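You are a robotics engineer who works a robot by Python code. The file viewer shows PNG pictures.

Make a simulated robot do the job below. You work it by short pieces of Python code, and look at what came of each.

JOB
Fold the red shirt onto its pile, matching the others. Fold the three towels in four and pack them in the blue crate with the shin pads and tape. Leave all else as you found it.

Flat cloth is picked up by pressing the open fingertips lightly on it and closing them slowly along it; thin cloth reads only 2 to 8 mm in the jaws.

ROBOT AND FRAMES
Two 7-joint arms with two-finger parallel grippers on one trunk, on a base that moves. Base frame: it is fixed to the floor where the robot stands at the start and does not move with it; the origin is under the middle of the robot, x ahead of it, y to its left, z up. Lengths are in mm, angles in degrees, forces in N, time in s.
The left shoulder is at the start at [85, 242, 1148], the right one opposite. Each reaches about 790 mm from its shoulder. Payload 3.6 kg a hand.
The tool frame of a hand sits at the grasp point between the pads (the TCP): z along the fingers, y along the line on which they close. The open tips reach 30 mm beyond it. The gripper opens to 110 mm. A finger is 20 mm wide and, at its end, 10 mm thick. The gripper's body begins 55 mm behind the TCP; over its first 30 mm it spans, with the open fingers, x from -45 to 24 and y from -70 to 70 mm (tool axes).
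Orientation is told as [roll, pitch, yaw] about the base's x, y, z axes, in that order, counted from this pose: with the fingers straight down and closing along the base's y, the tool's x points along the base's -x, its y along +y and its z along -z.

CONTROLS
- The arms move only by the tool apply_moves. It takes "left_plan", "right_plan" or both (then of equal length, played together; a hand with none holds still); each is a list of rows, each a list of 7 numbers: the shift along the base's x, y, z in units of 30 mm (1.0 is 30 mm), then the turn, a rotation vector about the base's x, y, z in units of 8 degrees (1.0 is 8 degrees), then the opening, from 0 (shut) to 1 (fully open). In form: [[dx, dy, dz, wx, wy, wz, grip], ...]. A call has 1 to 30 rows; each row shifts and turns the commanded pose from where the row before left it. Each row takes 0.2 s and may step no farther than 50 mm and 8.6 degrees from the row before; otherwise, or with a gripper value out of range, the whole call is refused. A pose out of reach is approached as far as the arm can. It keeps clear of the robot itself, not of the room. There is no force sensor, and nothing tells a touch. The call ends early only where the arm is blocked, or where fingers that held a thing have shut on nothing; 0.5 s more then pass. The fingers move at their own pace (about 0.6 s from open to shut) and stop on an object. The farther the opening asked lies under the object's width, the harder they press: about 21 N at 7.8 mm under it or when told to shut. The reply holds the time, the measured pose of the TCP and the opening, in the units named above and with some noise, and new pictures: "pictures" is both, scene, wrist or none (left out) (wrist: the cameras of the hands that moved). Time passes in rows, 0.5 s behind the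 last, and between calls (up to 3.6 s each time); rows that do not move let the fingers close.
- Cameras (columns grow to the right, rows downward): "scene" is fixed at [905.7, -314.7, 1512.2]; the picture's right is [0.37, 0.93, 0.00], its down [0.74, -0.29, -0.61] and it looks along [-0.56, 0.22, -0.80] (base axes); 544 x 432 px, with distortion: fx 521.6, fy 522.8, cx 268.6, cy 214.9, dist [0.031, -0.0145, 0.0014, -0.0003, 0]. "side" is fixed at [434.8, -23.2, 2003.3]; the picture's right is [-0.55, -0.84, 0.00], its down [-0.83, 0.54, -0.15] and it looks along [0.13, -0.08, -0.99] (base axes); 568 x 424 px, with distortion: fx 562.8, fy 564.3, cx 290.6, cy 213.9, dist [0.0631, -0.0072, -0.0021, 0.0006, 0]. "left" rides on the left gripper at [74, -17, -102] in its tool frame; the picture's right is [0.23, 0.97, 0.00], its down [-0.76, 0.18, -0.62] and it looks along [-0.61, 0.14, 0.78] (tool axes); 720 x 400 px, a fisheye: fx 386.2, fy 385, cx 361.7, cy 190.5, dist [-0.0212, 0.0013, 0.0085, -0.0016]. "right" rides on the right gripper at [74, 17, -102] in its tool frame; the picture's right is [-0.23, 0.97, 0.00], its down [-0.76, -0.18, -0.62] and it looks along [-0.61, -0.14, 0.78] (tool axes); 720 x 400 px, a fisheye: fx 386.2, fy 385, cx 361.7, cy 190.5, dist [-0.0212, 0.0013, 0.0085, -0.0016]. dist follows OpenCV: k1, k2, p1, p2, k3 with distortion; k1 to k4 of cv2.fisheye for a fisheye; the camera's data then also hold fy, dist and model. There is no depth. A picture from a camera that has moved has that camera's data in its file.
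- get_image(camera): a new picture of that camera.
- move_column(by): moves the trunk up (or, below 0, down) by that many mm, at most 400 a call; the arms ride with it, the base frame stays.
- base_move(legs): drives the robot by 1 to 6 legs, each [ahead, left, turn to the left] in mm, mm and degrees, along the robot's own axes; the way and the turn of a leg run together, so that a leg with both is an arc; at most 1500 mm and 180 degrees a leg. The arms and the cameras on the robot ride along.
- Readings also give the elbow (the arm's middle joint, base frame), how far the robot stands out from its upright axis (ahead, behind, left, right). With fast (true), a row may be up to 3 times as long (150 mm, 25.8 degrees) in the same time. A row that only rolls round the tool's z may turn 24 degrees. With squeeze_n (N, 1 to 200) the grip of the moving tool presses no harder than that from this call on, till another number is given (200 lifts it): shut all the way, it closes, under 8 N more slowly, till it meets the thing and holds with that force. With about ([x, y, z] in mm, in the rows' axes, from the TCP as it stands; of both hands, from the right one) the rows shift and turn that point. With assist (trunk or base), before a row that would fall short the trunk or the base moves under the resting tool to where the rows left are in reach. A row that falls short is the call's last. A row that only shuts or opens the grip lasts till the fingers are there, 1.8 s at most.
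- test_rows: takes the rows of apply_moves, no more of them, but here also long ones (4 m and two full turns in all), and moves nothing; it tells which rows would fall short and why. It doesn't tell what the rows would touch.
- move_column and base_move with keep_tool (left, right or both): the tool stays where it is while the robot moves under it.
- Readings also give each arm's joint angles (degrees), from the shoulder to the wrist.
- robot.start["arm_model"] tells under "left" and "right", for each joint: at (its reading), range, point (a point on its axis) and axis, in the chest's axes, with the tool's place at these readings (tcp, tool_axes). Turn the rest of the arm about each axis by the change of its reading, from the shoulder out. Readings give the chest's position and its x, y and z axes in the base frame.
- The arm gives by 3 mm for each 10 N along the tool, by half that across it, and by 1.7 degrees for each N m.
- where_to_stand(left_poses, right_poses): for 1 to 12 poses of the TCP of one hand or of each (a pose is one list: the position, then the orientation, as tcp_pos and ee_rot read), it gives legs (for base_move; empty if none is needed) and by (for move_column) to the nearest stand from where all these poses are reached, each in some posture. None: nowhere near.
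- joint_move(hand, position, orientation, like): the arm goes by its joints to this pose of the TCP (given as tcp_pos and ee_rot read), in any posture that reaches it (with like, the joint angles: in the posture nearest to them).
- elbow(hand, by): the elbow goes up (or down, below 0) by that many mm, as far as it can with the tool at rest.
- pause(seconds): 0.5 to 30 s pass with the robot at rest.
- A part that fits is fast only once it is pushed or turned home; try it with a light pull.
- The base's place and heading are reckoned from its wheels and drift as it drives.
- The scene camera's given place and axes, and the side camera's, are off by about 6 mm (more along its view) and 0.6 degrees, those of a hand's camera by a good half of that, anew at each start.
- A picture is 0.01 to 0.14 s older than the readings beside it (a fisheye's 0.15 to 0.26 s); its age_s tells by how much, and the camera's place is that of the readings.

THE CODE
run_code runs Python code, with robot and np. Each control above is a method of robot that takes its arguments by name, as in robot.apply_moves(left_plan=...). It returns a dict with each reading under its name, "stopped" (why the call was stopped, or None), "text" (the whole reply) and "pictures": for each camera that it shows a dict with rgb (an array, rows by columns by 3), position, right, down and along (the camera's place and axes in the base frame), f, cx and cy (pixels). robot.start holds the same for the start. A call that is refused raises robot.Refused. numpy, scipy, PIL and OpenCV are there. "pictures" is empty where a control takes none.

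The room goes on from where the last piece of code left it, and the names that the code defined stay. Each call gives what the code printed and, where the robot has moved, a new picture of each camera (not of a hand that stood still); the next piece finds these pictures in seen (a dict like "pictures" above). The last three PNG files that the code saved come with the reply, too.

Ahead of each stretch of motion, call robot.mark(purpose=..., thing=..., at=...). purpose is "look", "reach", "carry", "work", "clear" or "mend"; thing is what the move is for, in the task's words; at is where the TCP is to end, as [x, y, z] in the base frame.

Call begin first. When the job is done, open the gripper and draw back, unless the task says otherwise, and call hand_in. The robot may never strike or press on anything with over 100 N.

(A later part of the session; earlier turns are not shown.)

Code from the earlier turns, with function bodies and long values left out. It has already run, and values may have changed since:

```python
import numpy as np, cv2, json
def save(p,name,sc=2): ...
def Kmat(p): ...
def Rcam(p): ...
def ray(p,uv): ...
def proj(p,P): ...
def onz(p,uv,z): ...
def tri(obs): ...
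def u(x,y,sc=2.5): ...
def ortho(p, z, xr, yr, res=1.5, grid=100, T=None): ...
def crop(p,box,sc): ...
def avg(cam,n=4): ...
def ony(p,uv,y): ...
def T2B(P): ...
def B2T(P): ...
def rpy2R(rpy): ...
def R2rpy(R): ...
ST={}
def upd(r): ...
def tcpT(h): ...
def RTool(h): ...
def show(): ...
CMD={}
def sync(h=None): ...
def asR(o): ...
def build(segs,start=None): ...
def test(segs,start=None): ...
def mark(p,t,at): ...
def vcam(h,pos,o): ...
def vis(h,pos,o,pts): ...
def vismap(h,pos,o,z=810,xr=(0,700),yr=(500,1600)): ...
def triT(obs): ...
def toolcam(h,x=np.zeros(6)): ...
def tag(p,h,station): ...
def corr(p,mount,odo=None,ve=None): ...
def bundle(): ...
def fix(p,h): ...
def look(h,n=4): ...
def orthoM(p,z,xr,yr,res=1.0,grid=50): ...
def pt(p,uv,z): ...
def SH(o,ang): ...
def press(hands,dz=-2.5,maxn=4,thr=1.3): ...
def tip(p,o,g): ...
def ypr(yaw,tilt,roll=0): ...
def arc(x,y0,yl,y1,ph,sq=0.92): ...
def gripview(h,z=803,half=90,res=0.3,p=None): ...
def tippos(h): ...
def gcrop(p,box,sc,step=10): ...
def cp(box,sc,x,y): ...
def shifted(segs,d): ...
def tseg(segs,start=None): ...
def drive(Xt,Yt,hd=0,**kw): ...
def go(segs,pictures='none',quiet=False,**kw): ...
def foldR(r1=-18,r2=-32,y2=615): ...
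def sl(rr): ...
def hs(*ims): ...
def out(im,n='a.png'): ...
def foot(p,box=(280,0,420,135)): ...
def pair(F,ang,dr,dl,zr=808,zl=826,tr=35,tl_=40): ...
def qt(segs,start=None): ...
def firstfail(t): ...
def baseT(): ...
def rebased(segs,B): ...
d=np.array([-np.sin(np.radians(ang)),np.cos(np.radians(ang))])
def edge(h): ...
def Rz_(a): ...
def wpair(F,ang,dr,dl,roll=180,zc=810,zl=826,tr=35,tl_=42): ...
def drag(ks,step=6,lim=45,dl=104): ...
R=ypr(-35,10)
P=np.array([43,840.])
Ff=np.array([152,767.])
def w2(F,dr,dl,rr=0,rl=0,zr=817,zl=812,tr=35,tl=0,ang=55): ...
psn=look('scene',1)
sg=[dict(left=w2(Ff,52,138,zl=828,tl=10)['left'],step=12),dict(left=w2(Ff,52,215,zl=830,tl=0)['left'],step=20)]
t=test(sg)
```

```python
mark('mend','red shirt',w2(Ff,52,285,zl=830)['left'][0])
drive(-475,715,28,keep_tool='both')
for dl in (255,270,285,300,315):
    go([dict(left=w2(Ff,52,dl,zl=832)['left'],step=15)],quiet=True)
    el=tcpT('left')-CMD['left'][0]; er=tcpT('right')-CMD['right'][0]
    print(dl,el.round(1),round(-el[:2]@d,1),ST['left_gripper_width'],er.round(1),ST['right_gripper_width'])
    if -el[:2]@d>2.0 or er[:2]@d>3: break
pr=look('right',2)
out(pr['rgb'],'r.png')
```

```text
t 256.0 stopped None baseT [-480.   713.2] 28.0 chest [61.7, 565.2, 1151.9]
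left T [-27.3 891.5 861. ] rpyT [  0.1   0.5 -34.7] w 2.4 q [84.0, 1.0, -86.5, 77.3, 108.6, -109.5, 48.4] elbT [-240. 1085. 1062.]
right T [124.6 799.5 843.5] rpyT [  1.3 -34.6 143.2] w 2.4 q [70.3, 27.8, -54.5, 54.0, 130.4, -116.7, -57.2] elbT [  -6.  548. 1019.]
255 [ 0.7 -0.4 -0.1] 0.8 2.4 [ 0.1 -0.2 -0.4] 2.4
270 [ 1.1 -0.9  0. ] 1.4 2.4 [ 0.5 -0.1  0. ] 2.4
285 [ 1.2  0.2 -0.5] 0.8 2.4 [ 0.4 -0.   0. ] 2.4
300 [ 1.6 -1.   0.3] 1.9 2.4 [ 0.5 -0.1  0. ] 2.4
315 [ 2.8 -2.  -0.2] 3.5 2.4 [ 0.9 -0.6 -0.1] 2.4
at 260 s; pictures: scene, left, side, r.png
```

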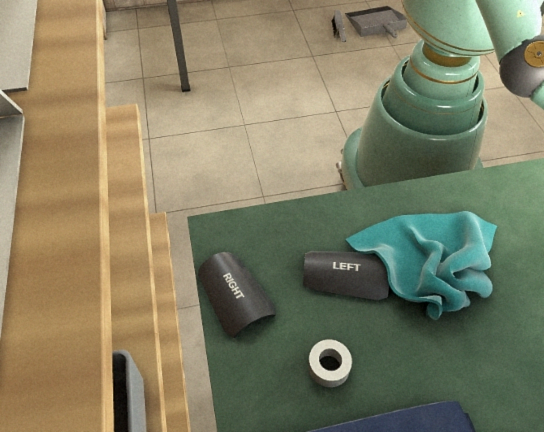

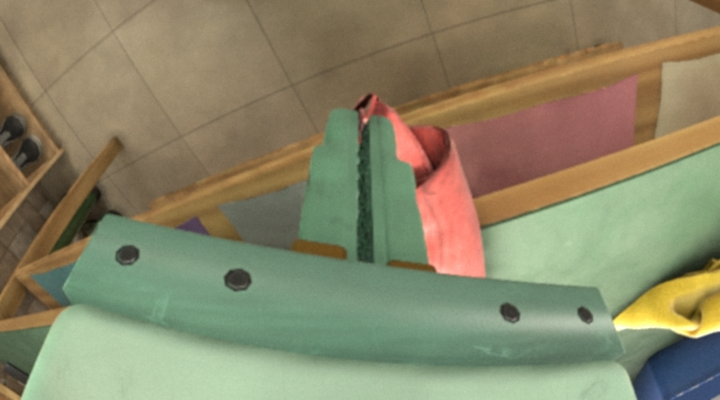

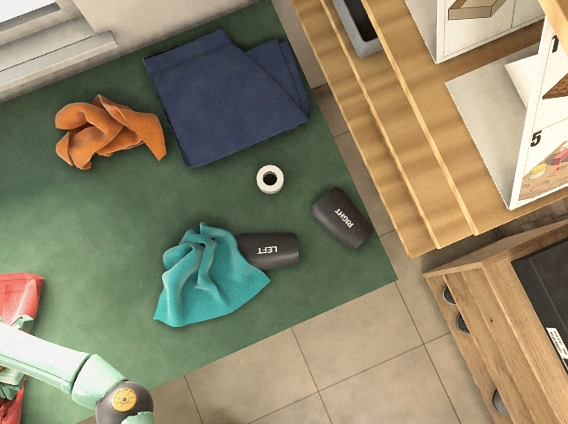

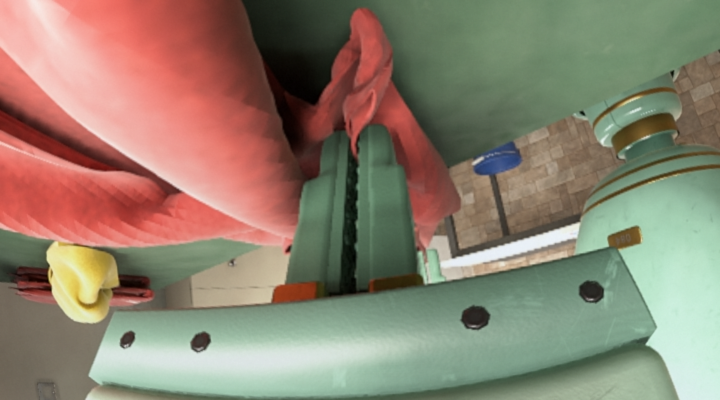

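```python
Ff=np.array([148,767.])
L0=edge('left'); print(L0, np.linalg.norm(L0-[*Ff,800]))
Ltot=np.linalg.norm(L0-[*Ff,800])-3
def lpose(el,L=None,F=None,rl=0):
    L=Ltot if L is None else L; F=Ff if F is None else F
    return w2(F,0,L*np.cos(np.radians(el)),zl=800+L*np.sin(np.radians(el)),rl=rl)['left']
def rpose(dr,z,g,rr=0,tr=35,F=None):
    p,R,_=w2(Ff if F is None else F,dr,0,zr=z,rr=rr,tr=tr)['right']; return (p,R,g)
sg=[dict(right=(tcpT('right')+[0,0,4],None,0.3),n=2),dict(right=rpose(70,850,0.36),left=lpose(12),step=20),dict(right=rpose(100,872,0.36),left=lpose(19),step=20)]
t=test(sg)
if 'every row' in t:
    mark('mend','red shirt, snagged sleeve',rpose(112,815,0)[0]); go(sg)
    pr=look('right',3)
    im=pr['rgb'].copy()
    for s_ in range(0,310,20):
        q=np.array([*Ff,800])+(edge('left')-[*Ff,800])*s_/310; u=proj(pr,T2B(q))[0]; cv2.circle(im,(int(u[0]),int(u[1])),2,(255,255,0),-1)
    out(im,'r.png')
```

```text
[-103.2762435   945.6749007   831.79824852] 309.96064152699506
6 rows: every row is in reach
t 262.3 stopped None baseT [-479.9  713.1] 28.0 chest [62.3, 565.0, 1152.9]
left T [-88.  931.7 929.3] rpyT [ -0.1  -0.1 -35.2] w 2.4 q [92.5, 15.4, -86.3, 100.3, 120.1, -113.3, 58.6] elbT [-273. 1157. 1109.]
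right T [ 79.8 814.3 896.4] rpyT [ -0.2 -35.  144.9] w 39.4 q [70.4, 33.6, -55.6, 74.2, 134.7, -115.1, -43.9] elbT [  -2.  518. 1027.]
 err left [ 1.7 -1.7 -0.6] [-0.1 -0.  -0.2]
 err right [-0.4 -0.1 -0.2] [ 0.1 -0.1 -0.2]
at 262 s; pictures: scene, right, left, side, r.png
```

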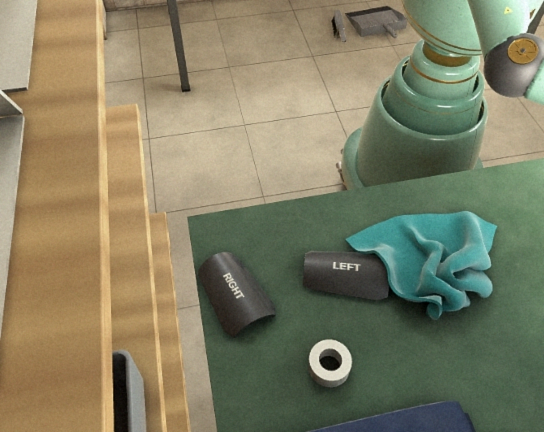

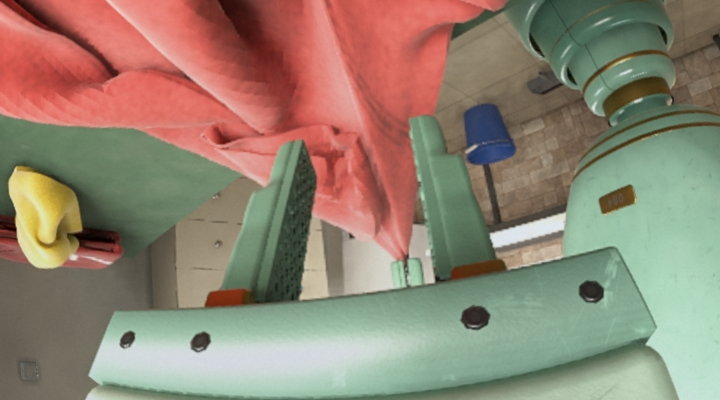

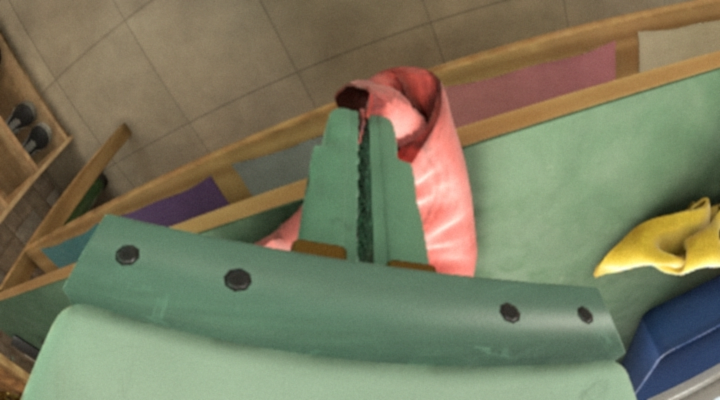

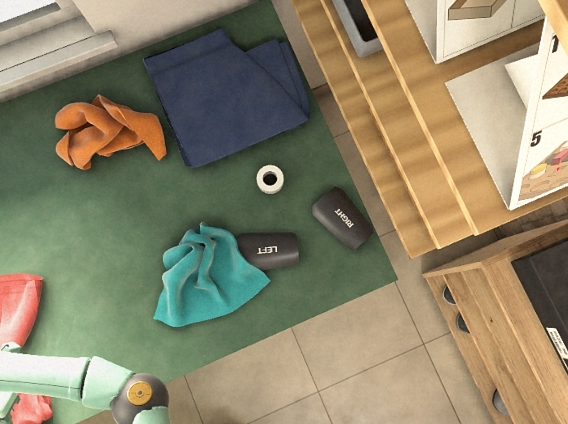

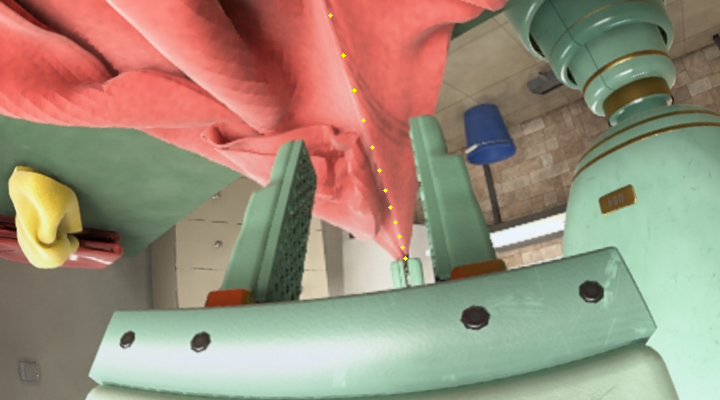

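```python
sg=[dict(right=rpose(138,872,0.36),step=25),dict(right=rpose(166,834,0.36),step=16),dict(right=rpose(166,834,0),n=4),dict(right=rpose(166,834,0),n=1)]
t=test(sg)
if 'every row' in t:
    mark('mend','red shirt, snagged sleeve',sg[-1]['right'][0]); go(sg); print(tcpT('left')-CMD['left'][0])
```

```text
10 rows: every row is in reach
t 265.7 stopped None baseT [-479.9  713.1] 28.0 chest [62.3, 565.0, 1152.9]
left T [-88.  931.7 929.3] rpyT [ -0.1  -0.1 -35.2] w 2.4 q [92.5, 15.4, -86.3, 100.3, 120.0, -113.3, 58.6] elbT [-273. 1157. 1109.]
right T [ 25.4 852.2 858.9] rpyT [  0.  -34.9 144.9] w 5.8 q [64.5, 29.8, -56.9, 81.1, 125.3, -106.7, -41.3] elbT [-17. 532. 997.]
 err right [-0.8 -0.1  0.3] [-0.1 -0.1 -0.1]
[ 1.7439074  -1.72930741 -0.63660955]
at 266 s; pictures: scene, right, side
```

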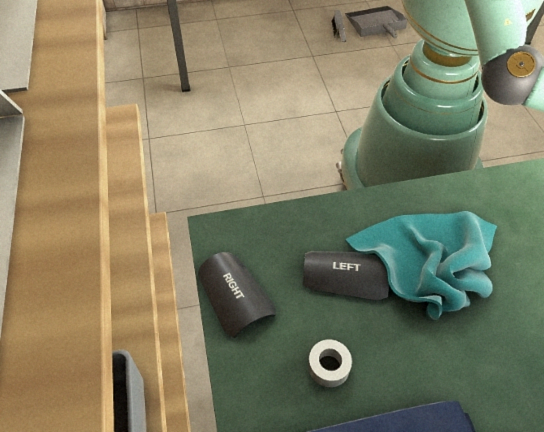

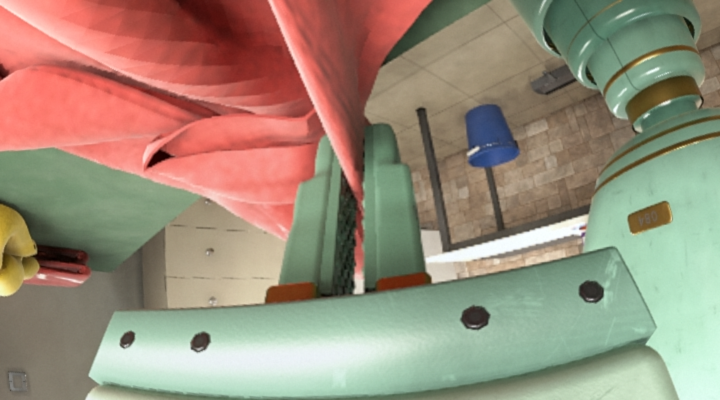

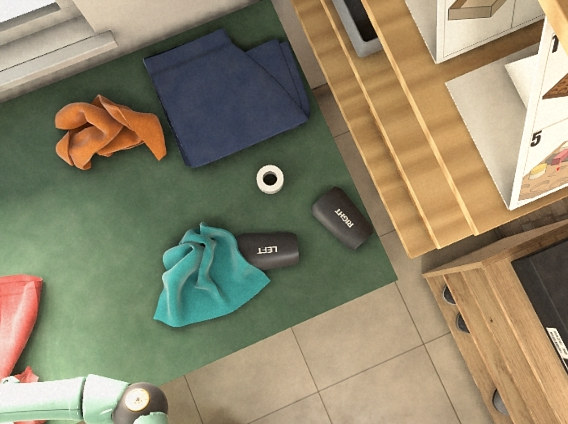

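```python
wind=[dict(w2(Ff,166-32*k/6,291-56*k/6,rr=30*k,zr=834-17*k/6,zl=900-45*k/6,tl=25*k/6),n=3,rstep=8.5) for k in range(1,7)]
dr_=[w2(Ff+d*k,150,248,rr=180,zr=817,zl=850,tl=25) for k in range(0,225,25)]
print(qt(wind+dr_))
t=test(wind)
if 'every row' in t:
    mark('mend','red shirt, snagged sleeve',wind[-1]['right'][0]); go(wind)
```

```text
every row is in reach
24 rows: every row is in reach
t 271.2 stopped None baseT [-479.8  713.1] 28.0 chest [63.2, 564.9, 1152.9]
left T [-50.3 907.3 880.3] rpyT [ -0.3 -25.3 -35. ] w 2.4 q [73.0, 20.2, -76.5, 105.5, 85.2, -89.7, 43.9] elbT [-315. 1164. 1017.]
right T [ 51.5 835.3 842.3] rpyT [  0.6  36.2 -33.2] w 7.2 q [82.9, 34.9, -89.5, 73.8, 140.7, -85.6, 116.2] elbT [  12.  524. 1068.]
 err left [ 4.6 -1.8 -1.9] [-0.4 -0.1 -0.1]
 err right [-0.9  1.3  0.7] [1.1 0.7 1.5]
at 271 s; pictures: scene, right, left, side
```

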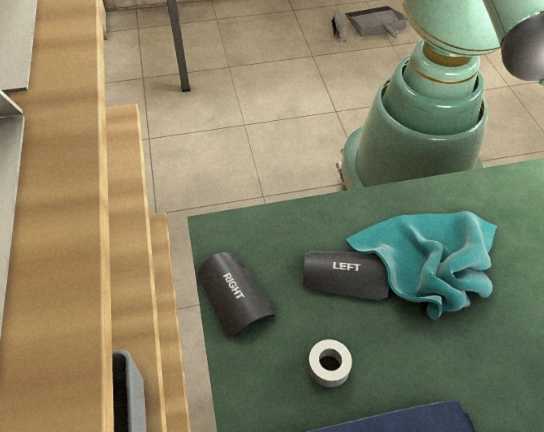

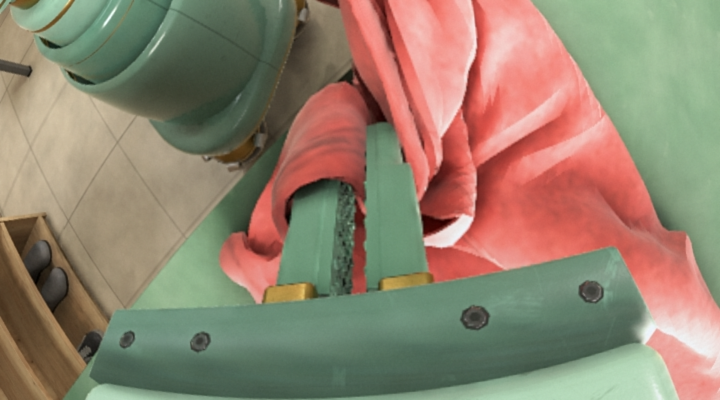

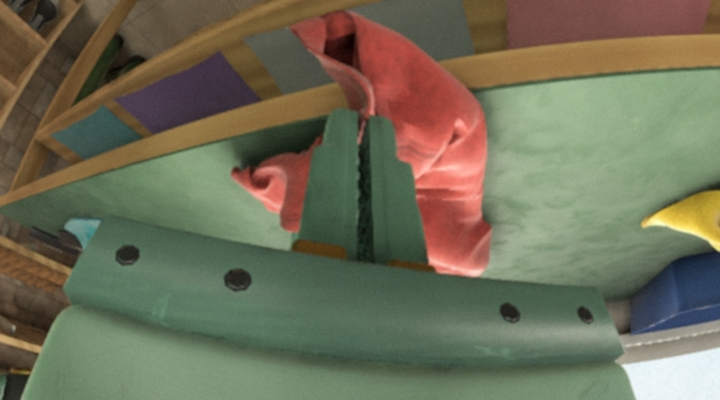

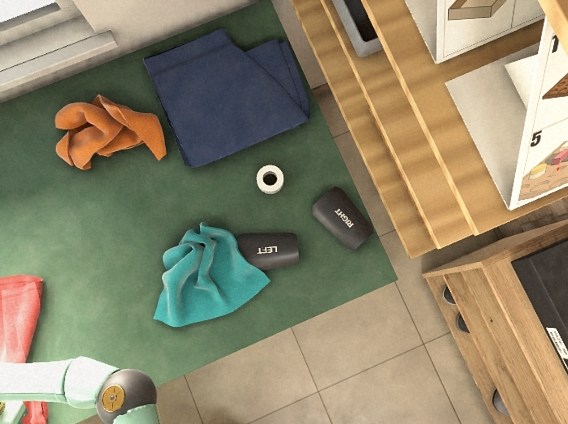

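```python
def drag2(ks,dr=156,dl=246,step=5,zf=lambda k:817-np.clip((k-40)/50,0,1)*22):
    for k in ks:
        sg=[dict(w2(Ff+d*k,dr,dl,rr=180,zr=zf(k),zl=zf(k)+33,tl=25),step=step)]
        t=qt(sg)
        if 'every row' not in t: print(k,t); break
        go(sg,quiet=True)
        er=tcpT('right')-CMD['right'][0]; el=tcpT('left')-CMD['left'][0]
        print(k,baseT().round(1),'R',er.round(1),round(-er[:2]@d,1),ST['right_gripper_width'],'L',el.round(1),round(-el[:2]@d,1),ST['left_gripper_width'])
mark('mend','red shirt, snagged sleeve',w2(Ff+d*190,156,246,rr=180,zr=795)['right'][0])
drag2((0,25))
```

```text
0 [-479.7  713.    27.9] R [ 6.4 -3.9 -0.3] 7.5 7.0 L [ 5.2 -2.  -1.6] 5.4 2.4
25 [-479.7  713.    27.9] R [11.6 -7.2 -1.4] 13.6 7.0 L [ 6.9 -3.3 -2. ] 7.5 2.4
at 275 s; pictures: scene, right, left, side
```

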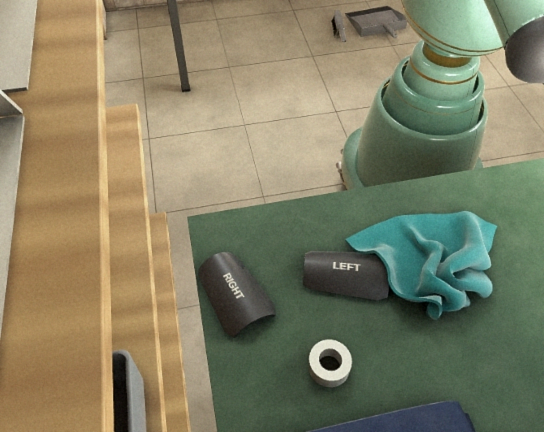

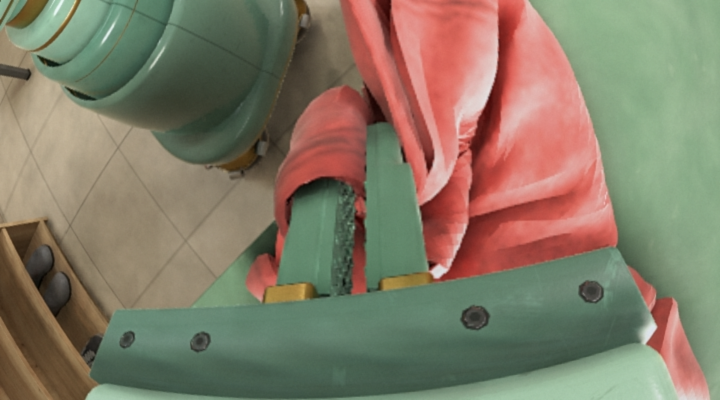

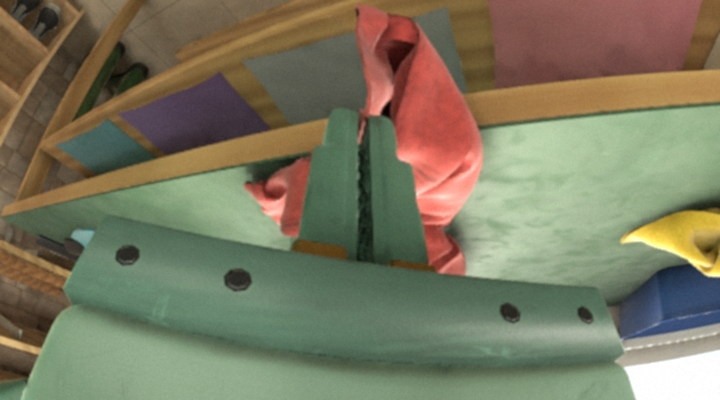

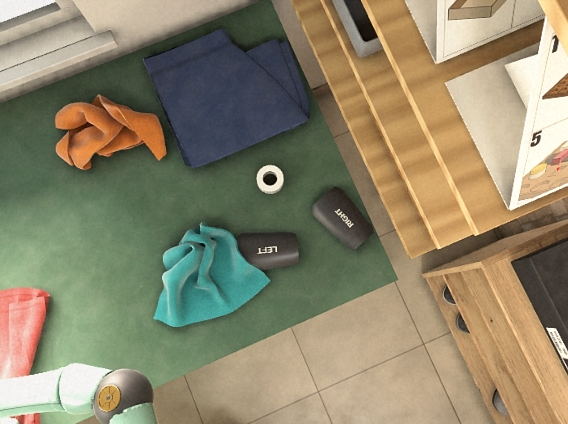

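```python
drag2((90,),step=6)
```

```text
90 [-479.8  713.1   27.9] R [ 15.5 -10.7  -1.2] 18.8 7.2 L [ 8.9 -4.2 -1.7] 9.7 2.4
at 277 s; pictures: scene, right, left, side
```

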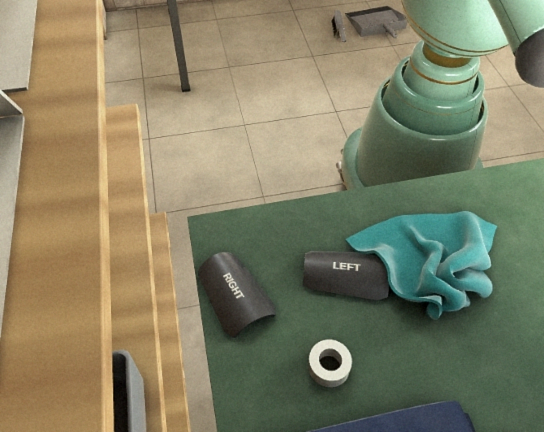

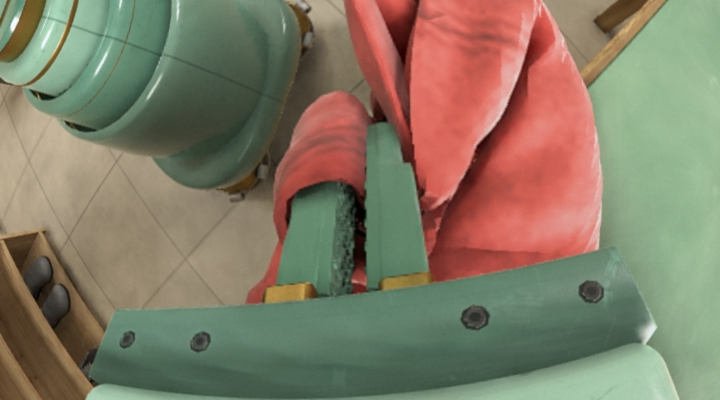

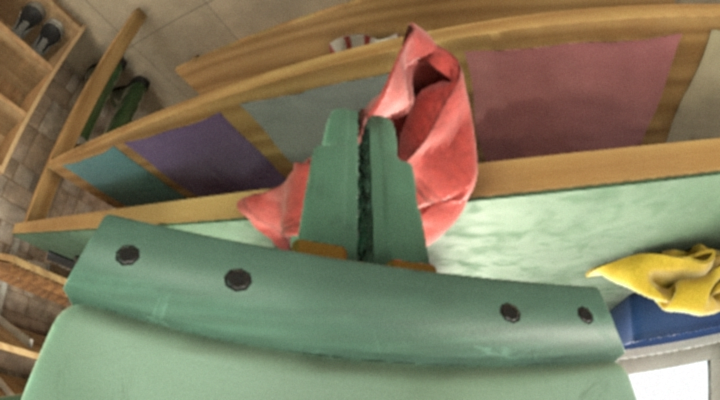

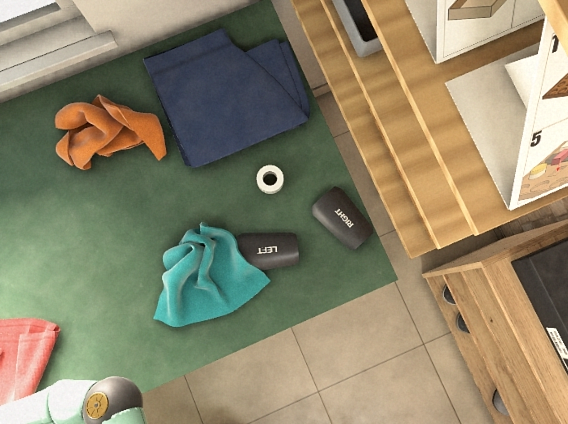

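```python
drag2((150,),dl=248,step=4)
```

```text
150 [-479.8  713.1   27.9] R [ 14.7 -10.3  -2.2] 17.9 7.2 L [ 9.1 -4.9 -1.1] 10.3 2.4
at 285 s; pictures: scene, right, left, side
```

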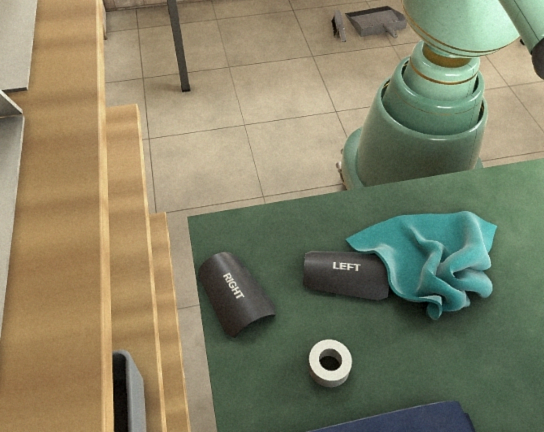

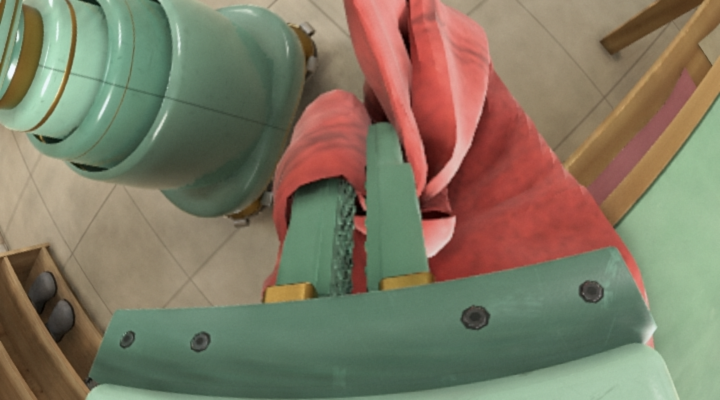

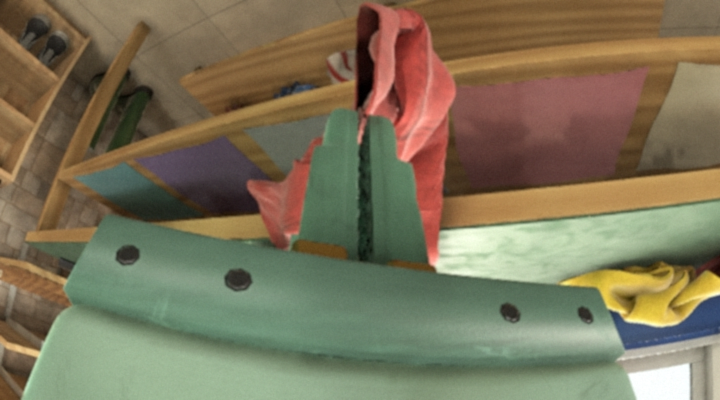

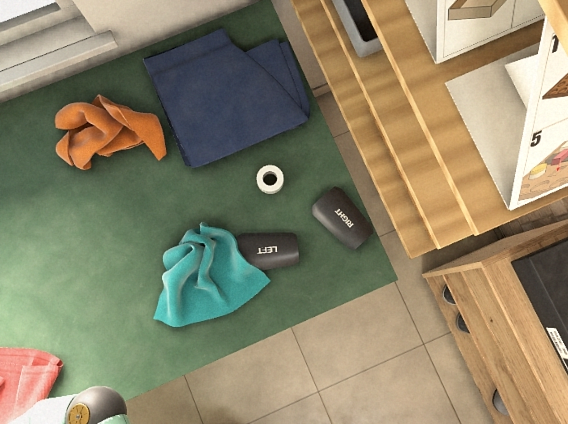

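```python
drag2((222,),dl=248,step=4)
```

```text
EXTRA {'stopped in row 4 (right hand)': 'the arm was blocked; the commanded pose is now the measured one'}
STOPPED stopped in row 4 (right hand): the arm was blocked; the commanded pose is now the measured one
t 290.0 stopped stopped in row 4 (right hand): the arm was blocked; the commanded pose is now the measured one baseT [-480.2  713.4] 28.0 chest [64.3, 564.4, 1152.0]
left T [-184.7 1002.6  853. ] rpyT [  0.  -26.2 -34.9] w 2.4 q [62.1, 51.4, -74.7, 131.2, 79.0, -80.1, 36.7] elbT [-469. 1247. 1021.]
right T [-77.9 924.6 817.7] rpyT [  1.   35.5 -29.8] w 7.2 q [81.3, 22.7, -95.0, 85.5, 125.6, -69.5, 129.8] elbT [   3.  588. 1049.]
Traceback (most recent call last):
  File "code125", line 1, in <module>
    drag2((222,),dl=248,step=4)
    ~~~~~^^^^^^^^^^^^^^^^^^^^^^
  File "code122", line 6, in drag2
    go(sg,quiet=True)
    ~~^^^^^^^^^^^^^^^
  File "code48", line 14, in go
    show(); raise RuntimeError('stopped')
            ^^^^^^^^^^^^^^^^^^^^^^^^^^^^^
RuntimeError: stopped
at 290 s; pictures: scene, right, left, side
```

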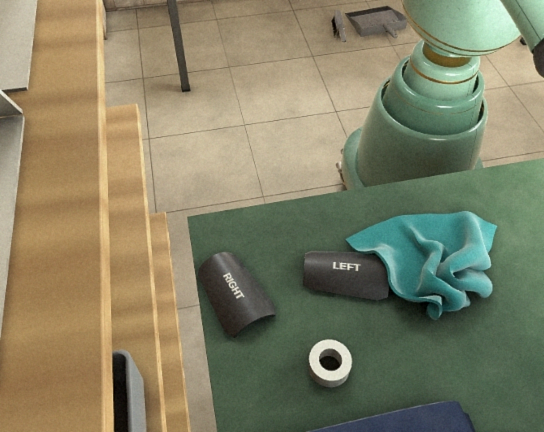

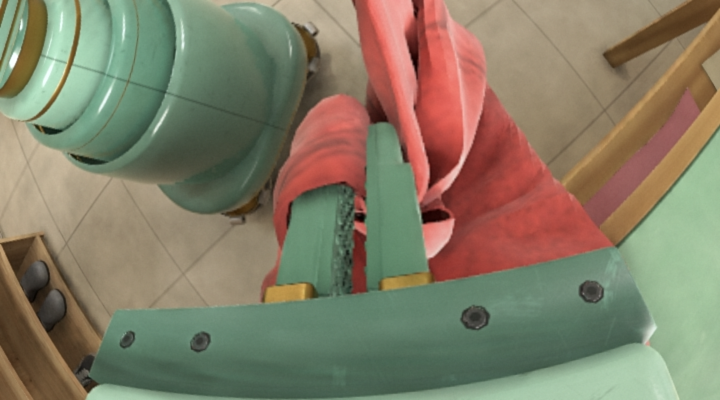

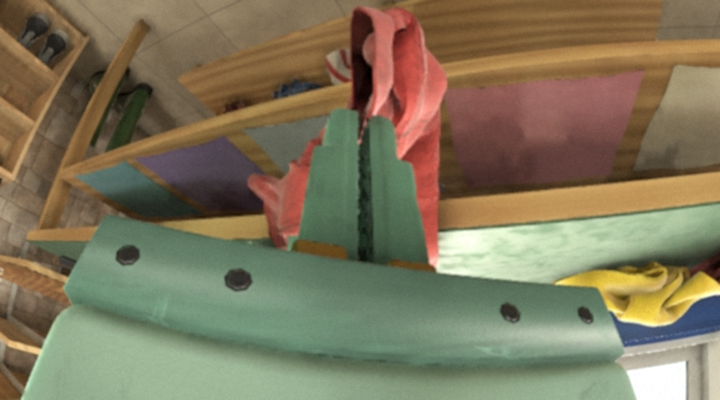

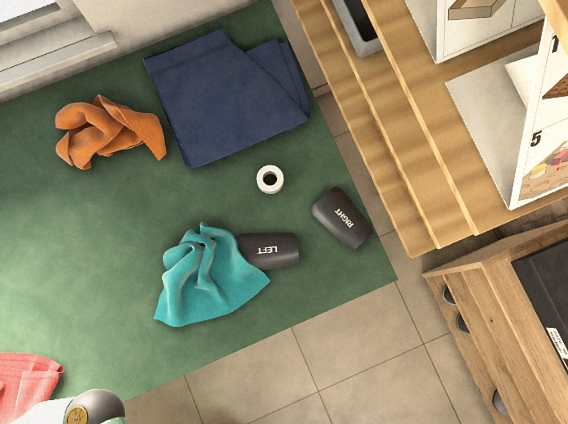

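```python
sync()
sg=[dict(w2(Ff+d*153,156,253,rr=180,zr=794,zl=827,tl=25),step=4),dict(w2(Ff+d*225,156,253,rr=180,zr=794,zl=827,tl=25),step=3.5)]
t=test(sg)
if 'every row' in t: go(sg)
```

```text
26 rows: every row is in reach
t 295.8 stopped None baseT [-479.9  713.1] 28.0 chest [61.7, 565.8, 1152.0]
left T [-257.8 1049.9  855. ] rpyT [ -0.2 -24.6 -35.2] w 2.4 q [57.9, 69.4, -73.2, 139.5, 80.5, -72.1, 26.5] elbT [-556. 1264. 1063.]
right T [-157.7  980.9  820.4] rpyT [ -0.9  35.1 -37.5] w 6.0 q [82.5, 12.4, -99.0, 88.7, 114.4, -59.3, 148.8] elbT [ -12.  642. 1049.]
 err left [-3.9  1.5  0.8] [ 0.1  0.4 -0.3]
 err right [-7.7  5.2  1.8] [-0.5  0.5 -2. ]
at 296 s; pictures: scene, right, left, side
```

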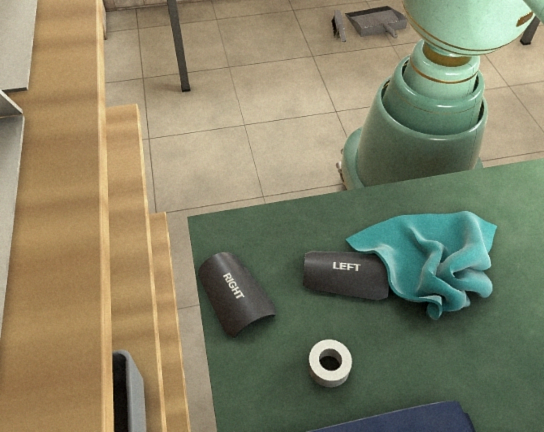

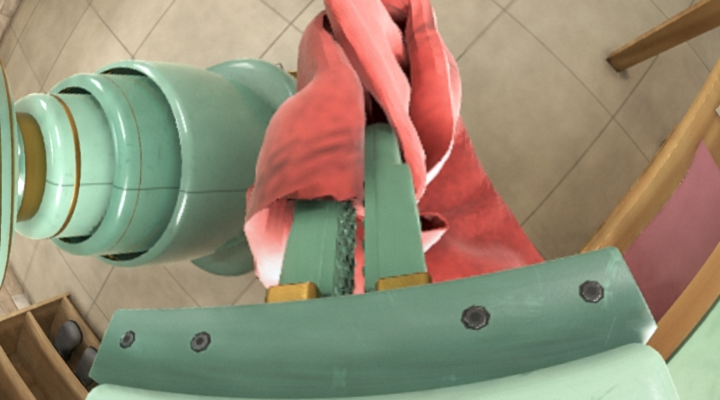

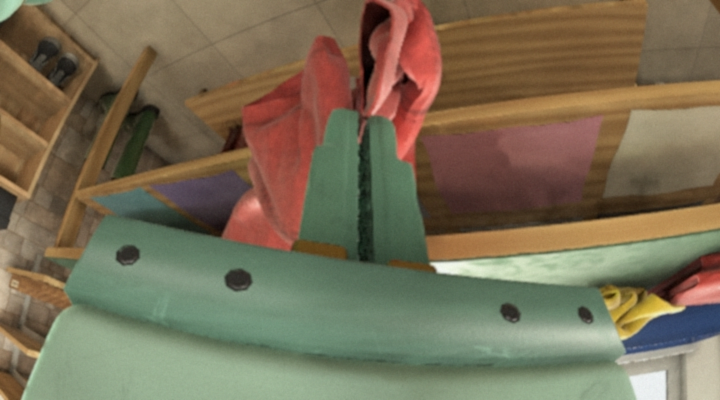

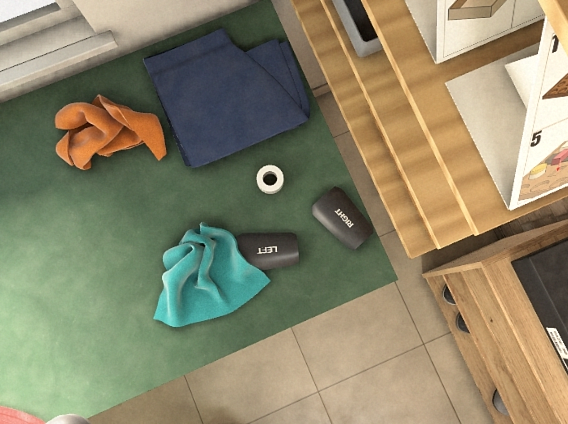

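```python
sync()
Rr=RTool('right'); p=tcpT('right')
sg=[dict(right=(p-5*Rr[:,2],None,0.25),n=2),
    dict(right=(p-85*Rr[:,2],None,0.3),step=40),
    dict(right=([-40,800,960],ypr(100,20)@Rz_(120),0.4),left=([-235,1045,930],ypr(-35,35),0),rstep=8.5),
    dict(right=([-30,680,1000],ypr(70,15)@Rz_(40),0.4),left=([-150,990,1080],ypr(-25,55),0),rstep=8.5),
    dict(right=([-20,580,1030],ypr(55,35),0.4),left=([10,900,1260],ypr(-5,72),0),rstep=8.5)]
t=test(sg)
```

```text
22 rows: left hand would fall short: row 11 (row 11: joint 4 at its end (1 is at the shoulder); short by 9.0 mm and 1.0 degrees; another posture of the arm reaches the last pose; with assist the robot looks for a place from which the rows are in reach)
right hand would fall short: row 18, 19, 20, 21, 22 (row 18: joint 4 at its end (1 is at the shoulder); short by 6.0 mm and 2.0 degrees; the last pose is in reach with the trunk moved by 100.0 mm; with assist the robot looks for a place from which the rows are in reach)
at 296 s; pictures: scene, side
```

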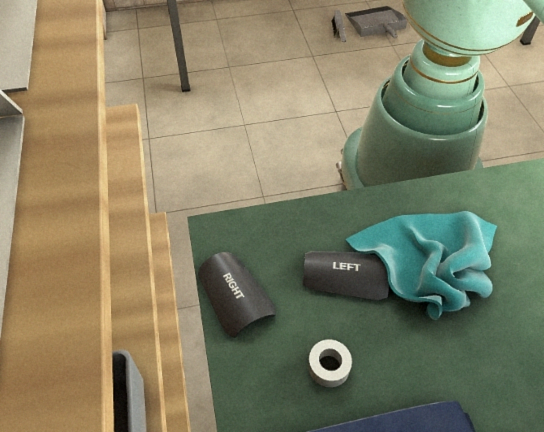

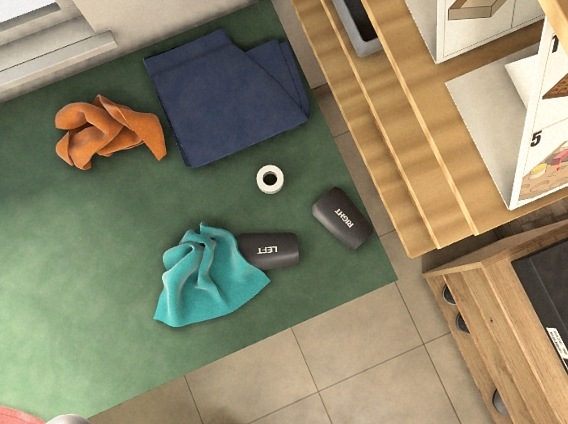

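```python
sg=[dict(right=(p-5*Rr[:,2],None,0.25),n=2),
    dict(right=(p-85*Rr[:,2],None,0.3),step=40),
    dict(right=([-30,800,950],ypr(110,20)@Rz_(120),0.4),left=([-200,1050,900],ypr(-40,32),0),rstep=8.5),
    dict(right=([50,690,980],ypr(95,28)@Rz_(50),0.4),left=([-90,1010,1060],ypr(-30,55),0),rstep=8.5),
    dict(right=([110,570,1010],ypr(85,50),0.4),left=([70,920,1270],ypr(-10,72),0),rstep=8.5)]
t=test(sg)
if 'every row' in t:
    mark('mend','red shirt',sg[-1]['left'][0]); go(sg)
```

```text
23 rows: every row is in reach
t 302.1 stopped None baseT [-479.9  713.1] 28.0 chest [61.8, 565.4, 1152.0]
left T [  69.   920.8 1270.6] rpyT [  0.3 -72.  -10. ] w 2.4 q [103.2, 12.0, -59.2, 95.9, 68.8, -80.0, 67.0] elbT [-263. 1146. 1179.]
right T [ 112.5  568.4 1009.6] rpyT [ -0.  -50.8  85.3] w 42.2 q [84.8, 94.9, -79.0, 106.1, 150.7, -63.3, -45.4] elbT [-140.  263. 1154.]
 err left [-1.   0.8  0.6] [ 0.1 -0.   0.3]
 err right [ 2.5 -1.6 -0.4] [ 0.8 -0.1  0.3]
at 302 s; pictures: scene, right, left, side
```

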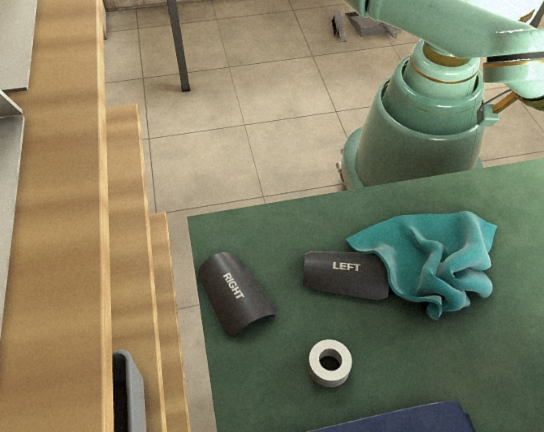

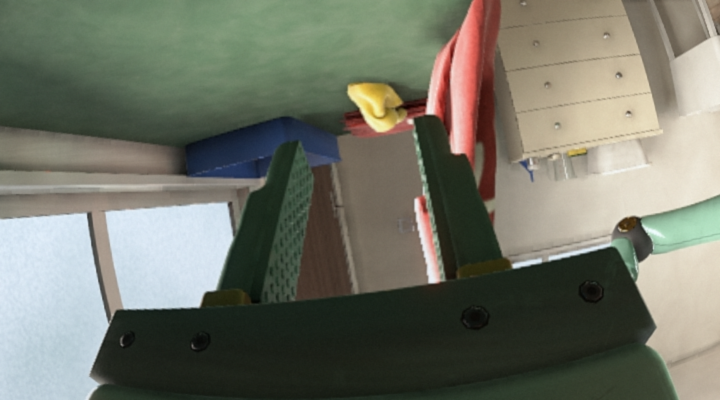

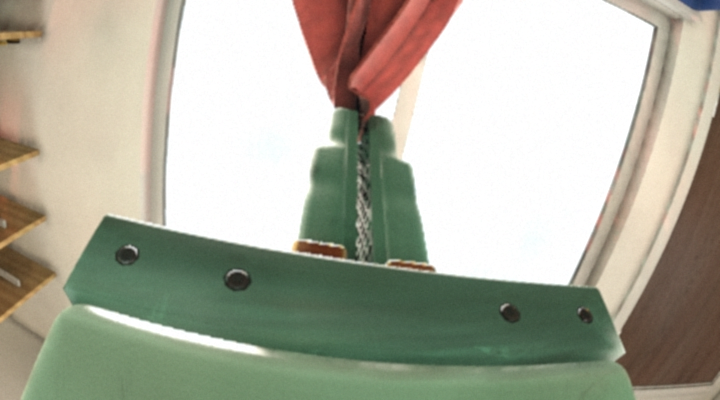

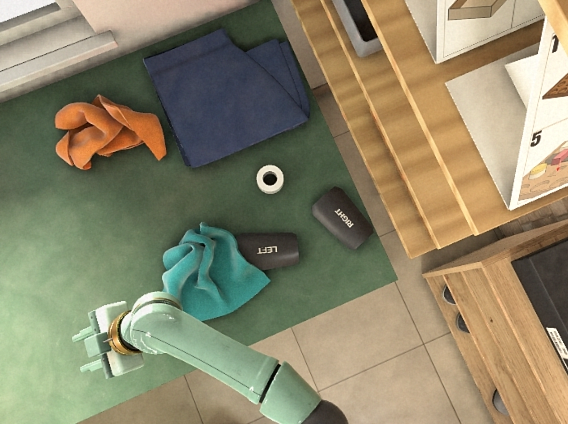

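```python
sg=[dict(left=([40,920,1375],ypr(10,80),0),right=([70,640,1060],ypr(80,55),0.75),step=30)]
t=test(sg)
if 'every row' in t:
    mark('mend','red shirt',[380,790,1375]); go(sg)
    drive(-200,830,0)
    pr=look('right',3); out(pr['rgb'][::-1,::-1],'r.png')
```

```text
4 rows: every row is in reach
t 306.3 stopped None baseT [-479.9  713.1] 28.0 chest [62.0, 565.4, 1151.6]
left T [  39.7  920.6 1375.5] rpyT [ -0.7 -80.1  11.1] w 2.4 q [118.3, 5.4, -60.1, 91.6, 67.7, -103.3, 91.6] elbT [-259. 1106. 1258.]
right T [  73.2  638.8 1059.9] rpyT [  0.3 -55.5  80.1] w 82.1 q [88.5, 94.8, -74.9, 122.3, 135.9, -50.6, -23.9] elbT [-140.  263. 1155.]
 err left [-0.3  0.6  0.5] [-0.1 -0.1  0.4]
 err right [ 3.2 -1.2 -0.1] [0.5 0.1 0.3]
t 310.7 stopped None baseT [-191.6  826.8] -0.8 chest [368.0, 597.0, 1151.7]
left T [ 364.2  760.7 1375.2] rpyT [ -0.5 -80.1 -18. ] w 2.4 q [118.2, 5.5, -60.1, 91.9, 67.8, -103.4, 91.7] elbT [ 193. 1068. 1258.]
right T [ 257.9  496.9 1059.7] rpyT [  0.3 -55.6  51.3] w 82.1 q [88.5, 94.8, -74.9, 122.2, 136.1, -50.5, -24.3] elbT [-110.  271. 1155.]
at 311 s; pictures: scene, right, left, side, r.png
```

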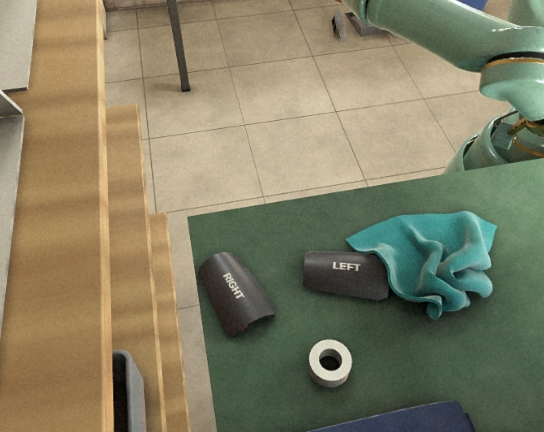

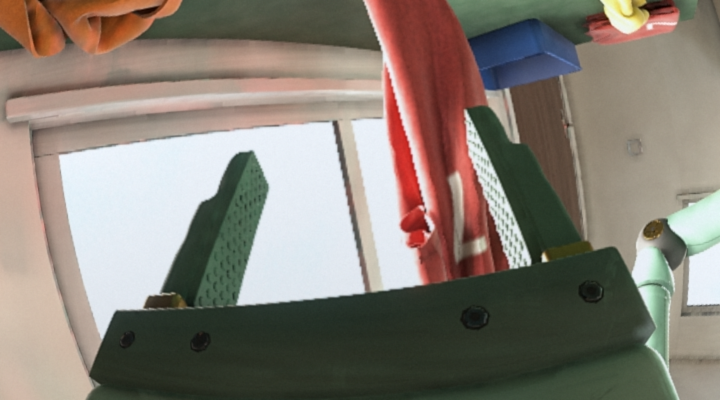

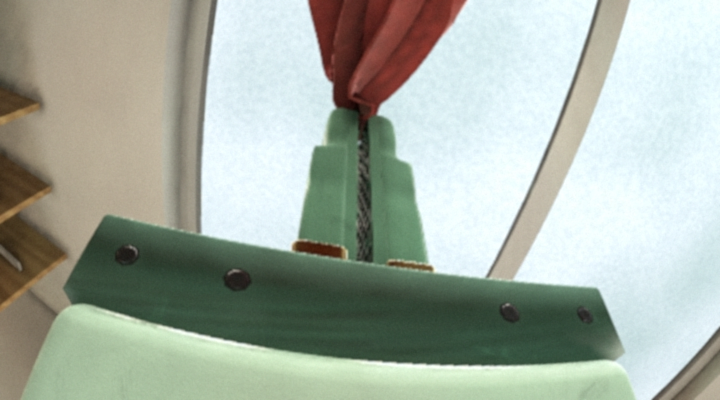

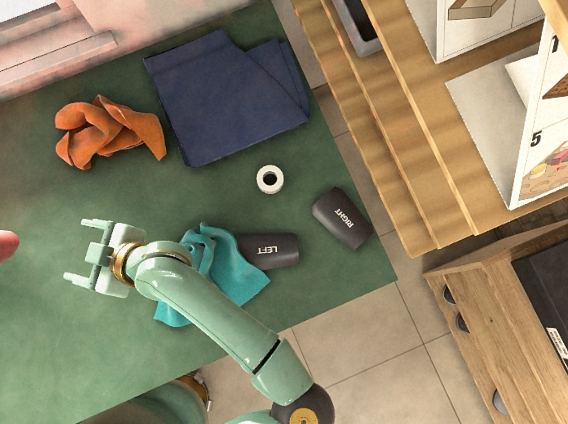

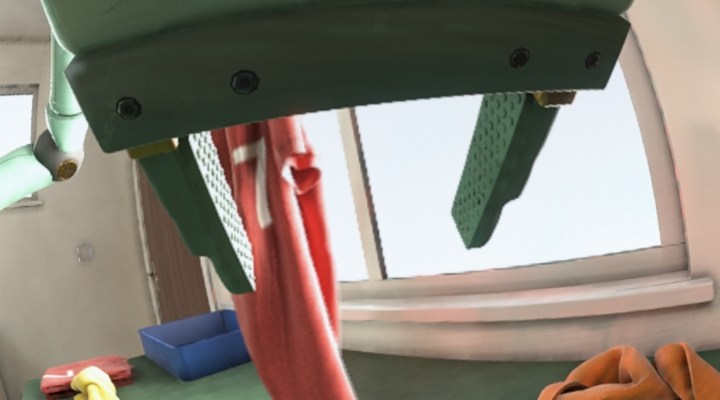

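```python
pr=look('right',6)
im=pr['rgb'][130:300,370:510][::-1,::-1]
out(cv2.resize(np.clip((im/255.)**0.7*255,0,255).astype(np.uint8),None,fx=5,fy=5,interpolation=cv2.INTER_CUBIC),'a.png')
for z in (1350,1250,1150,1100,1050,950,850): print(z,proj(pr,T2B([390,752,z])).round(0))
```

```text
1350 [[477. 398.]]
1250 [[471. 329.]]
1150 [[461. 246.]]
1100 [[454. 201.]]
1050 [[446. 154.]]
950 [[428.  62.]]
850 [[408. -19.]]
at 314 s; pictures: a.png
```

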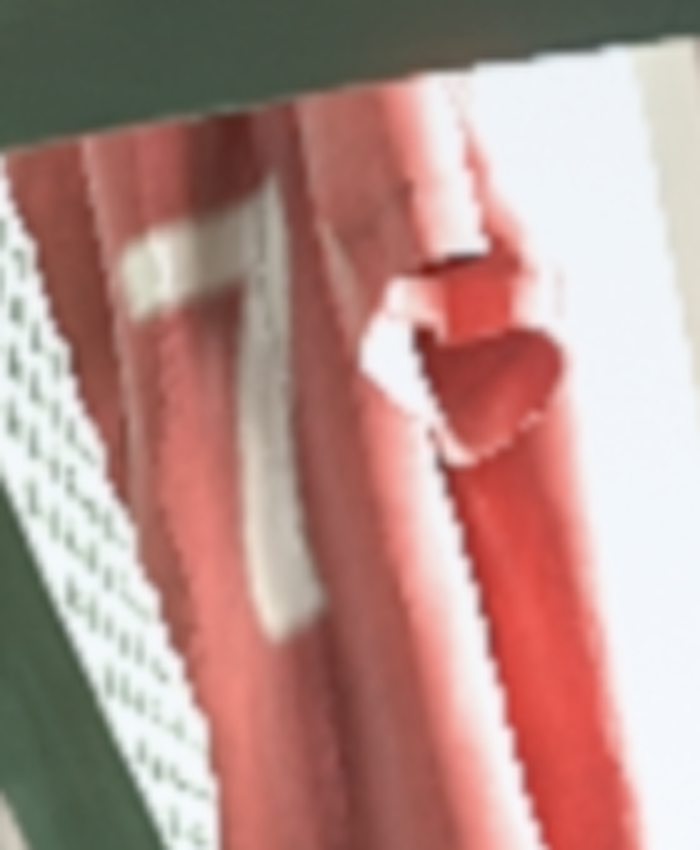

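```python
sync()
sg=[dict(left=([490,805,1345],ypr(-12,78),0),right=([230,500,1060],ypr(45,35),0.75),step=35),
    dict(left=([465,805,1230],ypr(-12,68),0),right=([200,520,1060],ypr(45,15),0.75),step=35),
    dict(left=([300,805,1020],ypr(-15,45),0),right=([170,560,1050],ypr(50,0),0.75),step=40),
    dict(left=([190,805,890],ypr(-15,25),0),step=35),
    dict(left=tip([120,805,822],ypr(-15,15),0),step=25)]
t=test(sg)
if 'every row' in t:
    mark('mend','red shirt',sg[-1]['left'][0]); go(sg)
    pr=look('right',4); out(orthoM(pr,805,(0,640),(560,1100),0.8,50),'a.png')
```

```text
24 rows: left hand would fall short: row 24 (row 24: the arm would meet the robot's body; short by 7.0 mm and 1.0 degrees; the last pose is in reach with the trunk moved by 50.0 mm; with assist the robot looks for a place from which the rows are in reach)
at 314 s; pictures: scene, side
```

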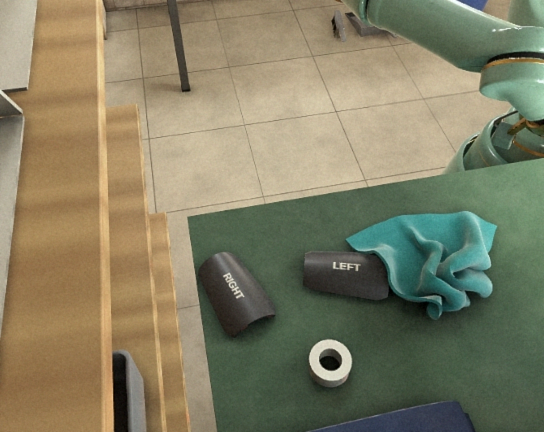

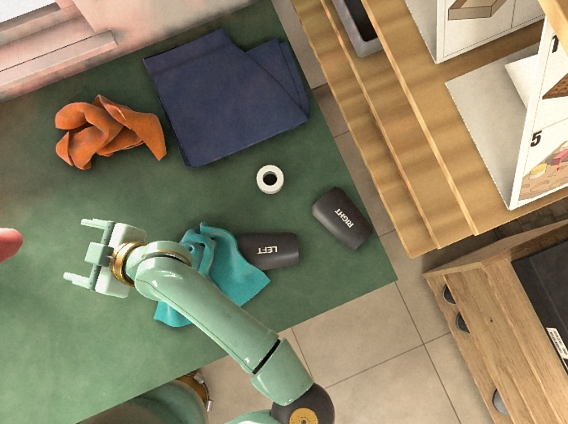

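```python
sg[-2]=dict(left=([205,805,895],ypr(-18,22),0),step=35)
sg[-1]=dict(left=tip([135,805,822],ypr(-20,10),0),step=25)
t=test(sg)
if 'every row' in t:
    mark('mend','red shirt',sg[-1]['left'][0]); go(sg)
    pr=look('right',4); out(orthoM(pr,805,(0,640),(560,1100),0.8,50),'a.png')
```

```text
24 rows: every row is in reach
t 319.2 stopped None baseT [-191.7  826.8] -0.8 chest [368.2, 597.2, 1152.4]
left T [136.4 805.1 852.1] rpyT [ -0.2  -9.9 -20.2] w 2.4 q [76.5, 11.2, -93.0, 122.0, 95.8, -118.0, 129.6] elbT [ 183. 1095. 1022.]
right T [ 170.8  560.5 1050. ] rpyT [-0.2 -0.1 50.1] w 82.1 q [106.5, 65.4, -76.4, 133.0, 150.6, -127.9, 64.2] elbT [  41.  311. 1173.]
 err left [ 0.2  0.6 -0.6] [-0.2  0.2 -0.2]
 err right [0.8 0.5 0. ] [-0.1 -0.2  0.1]
at 320 s; pictures: scene, right, left, side, a.png
```

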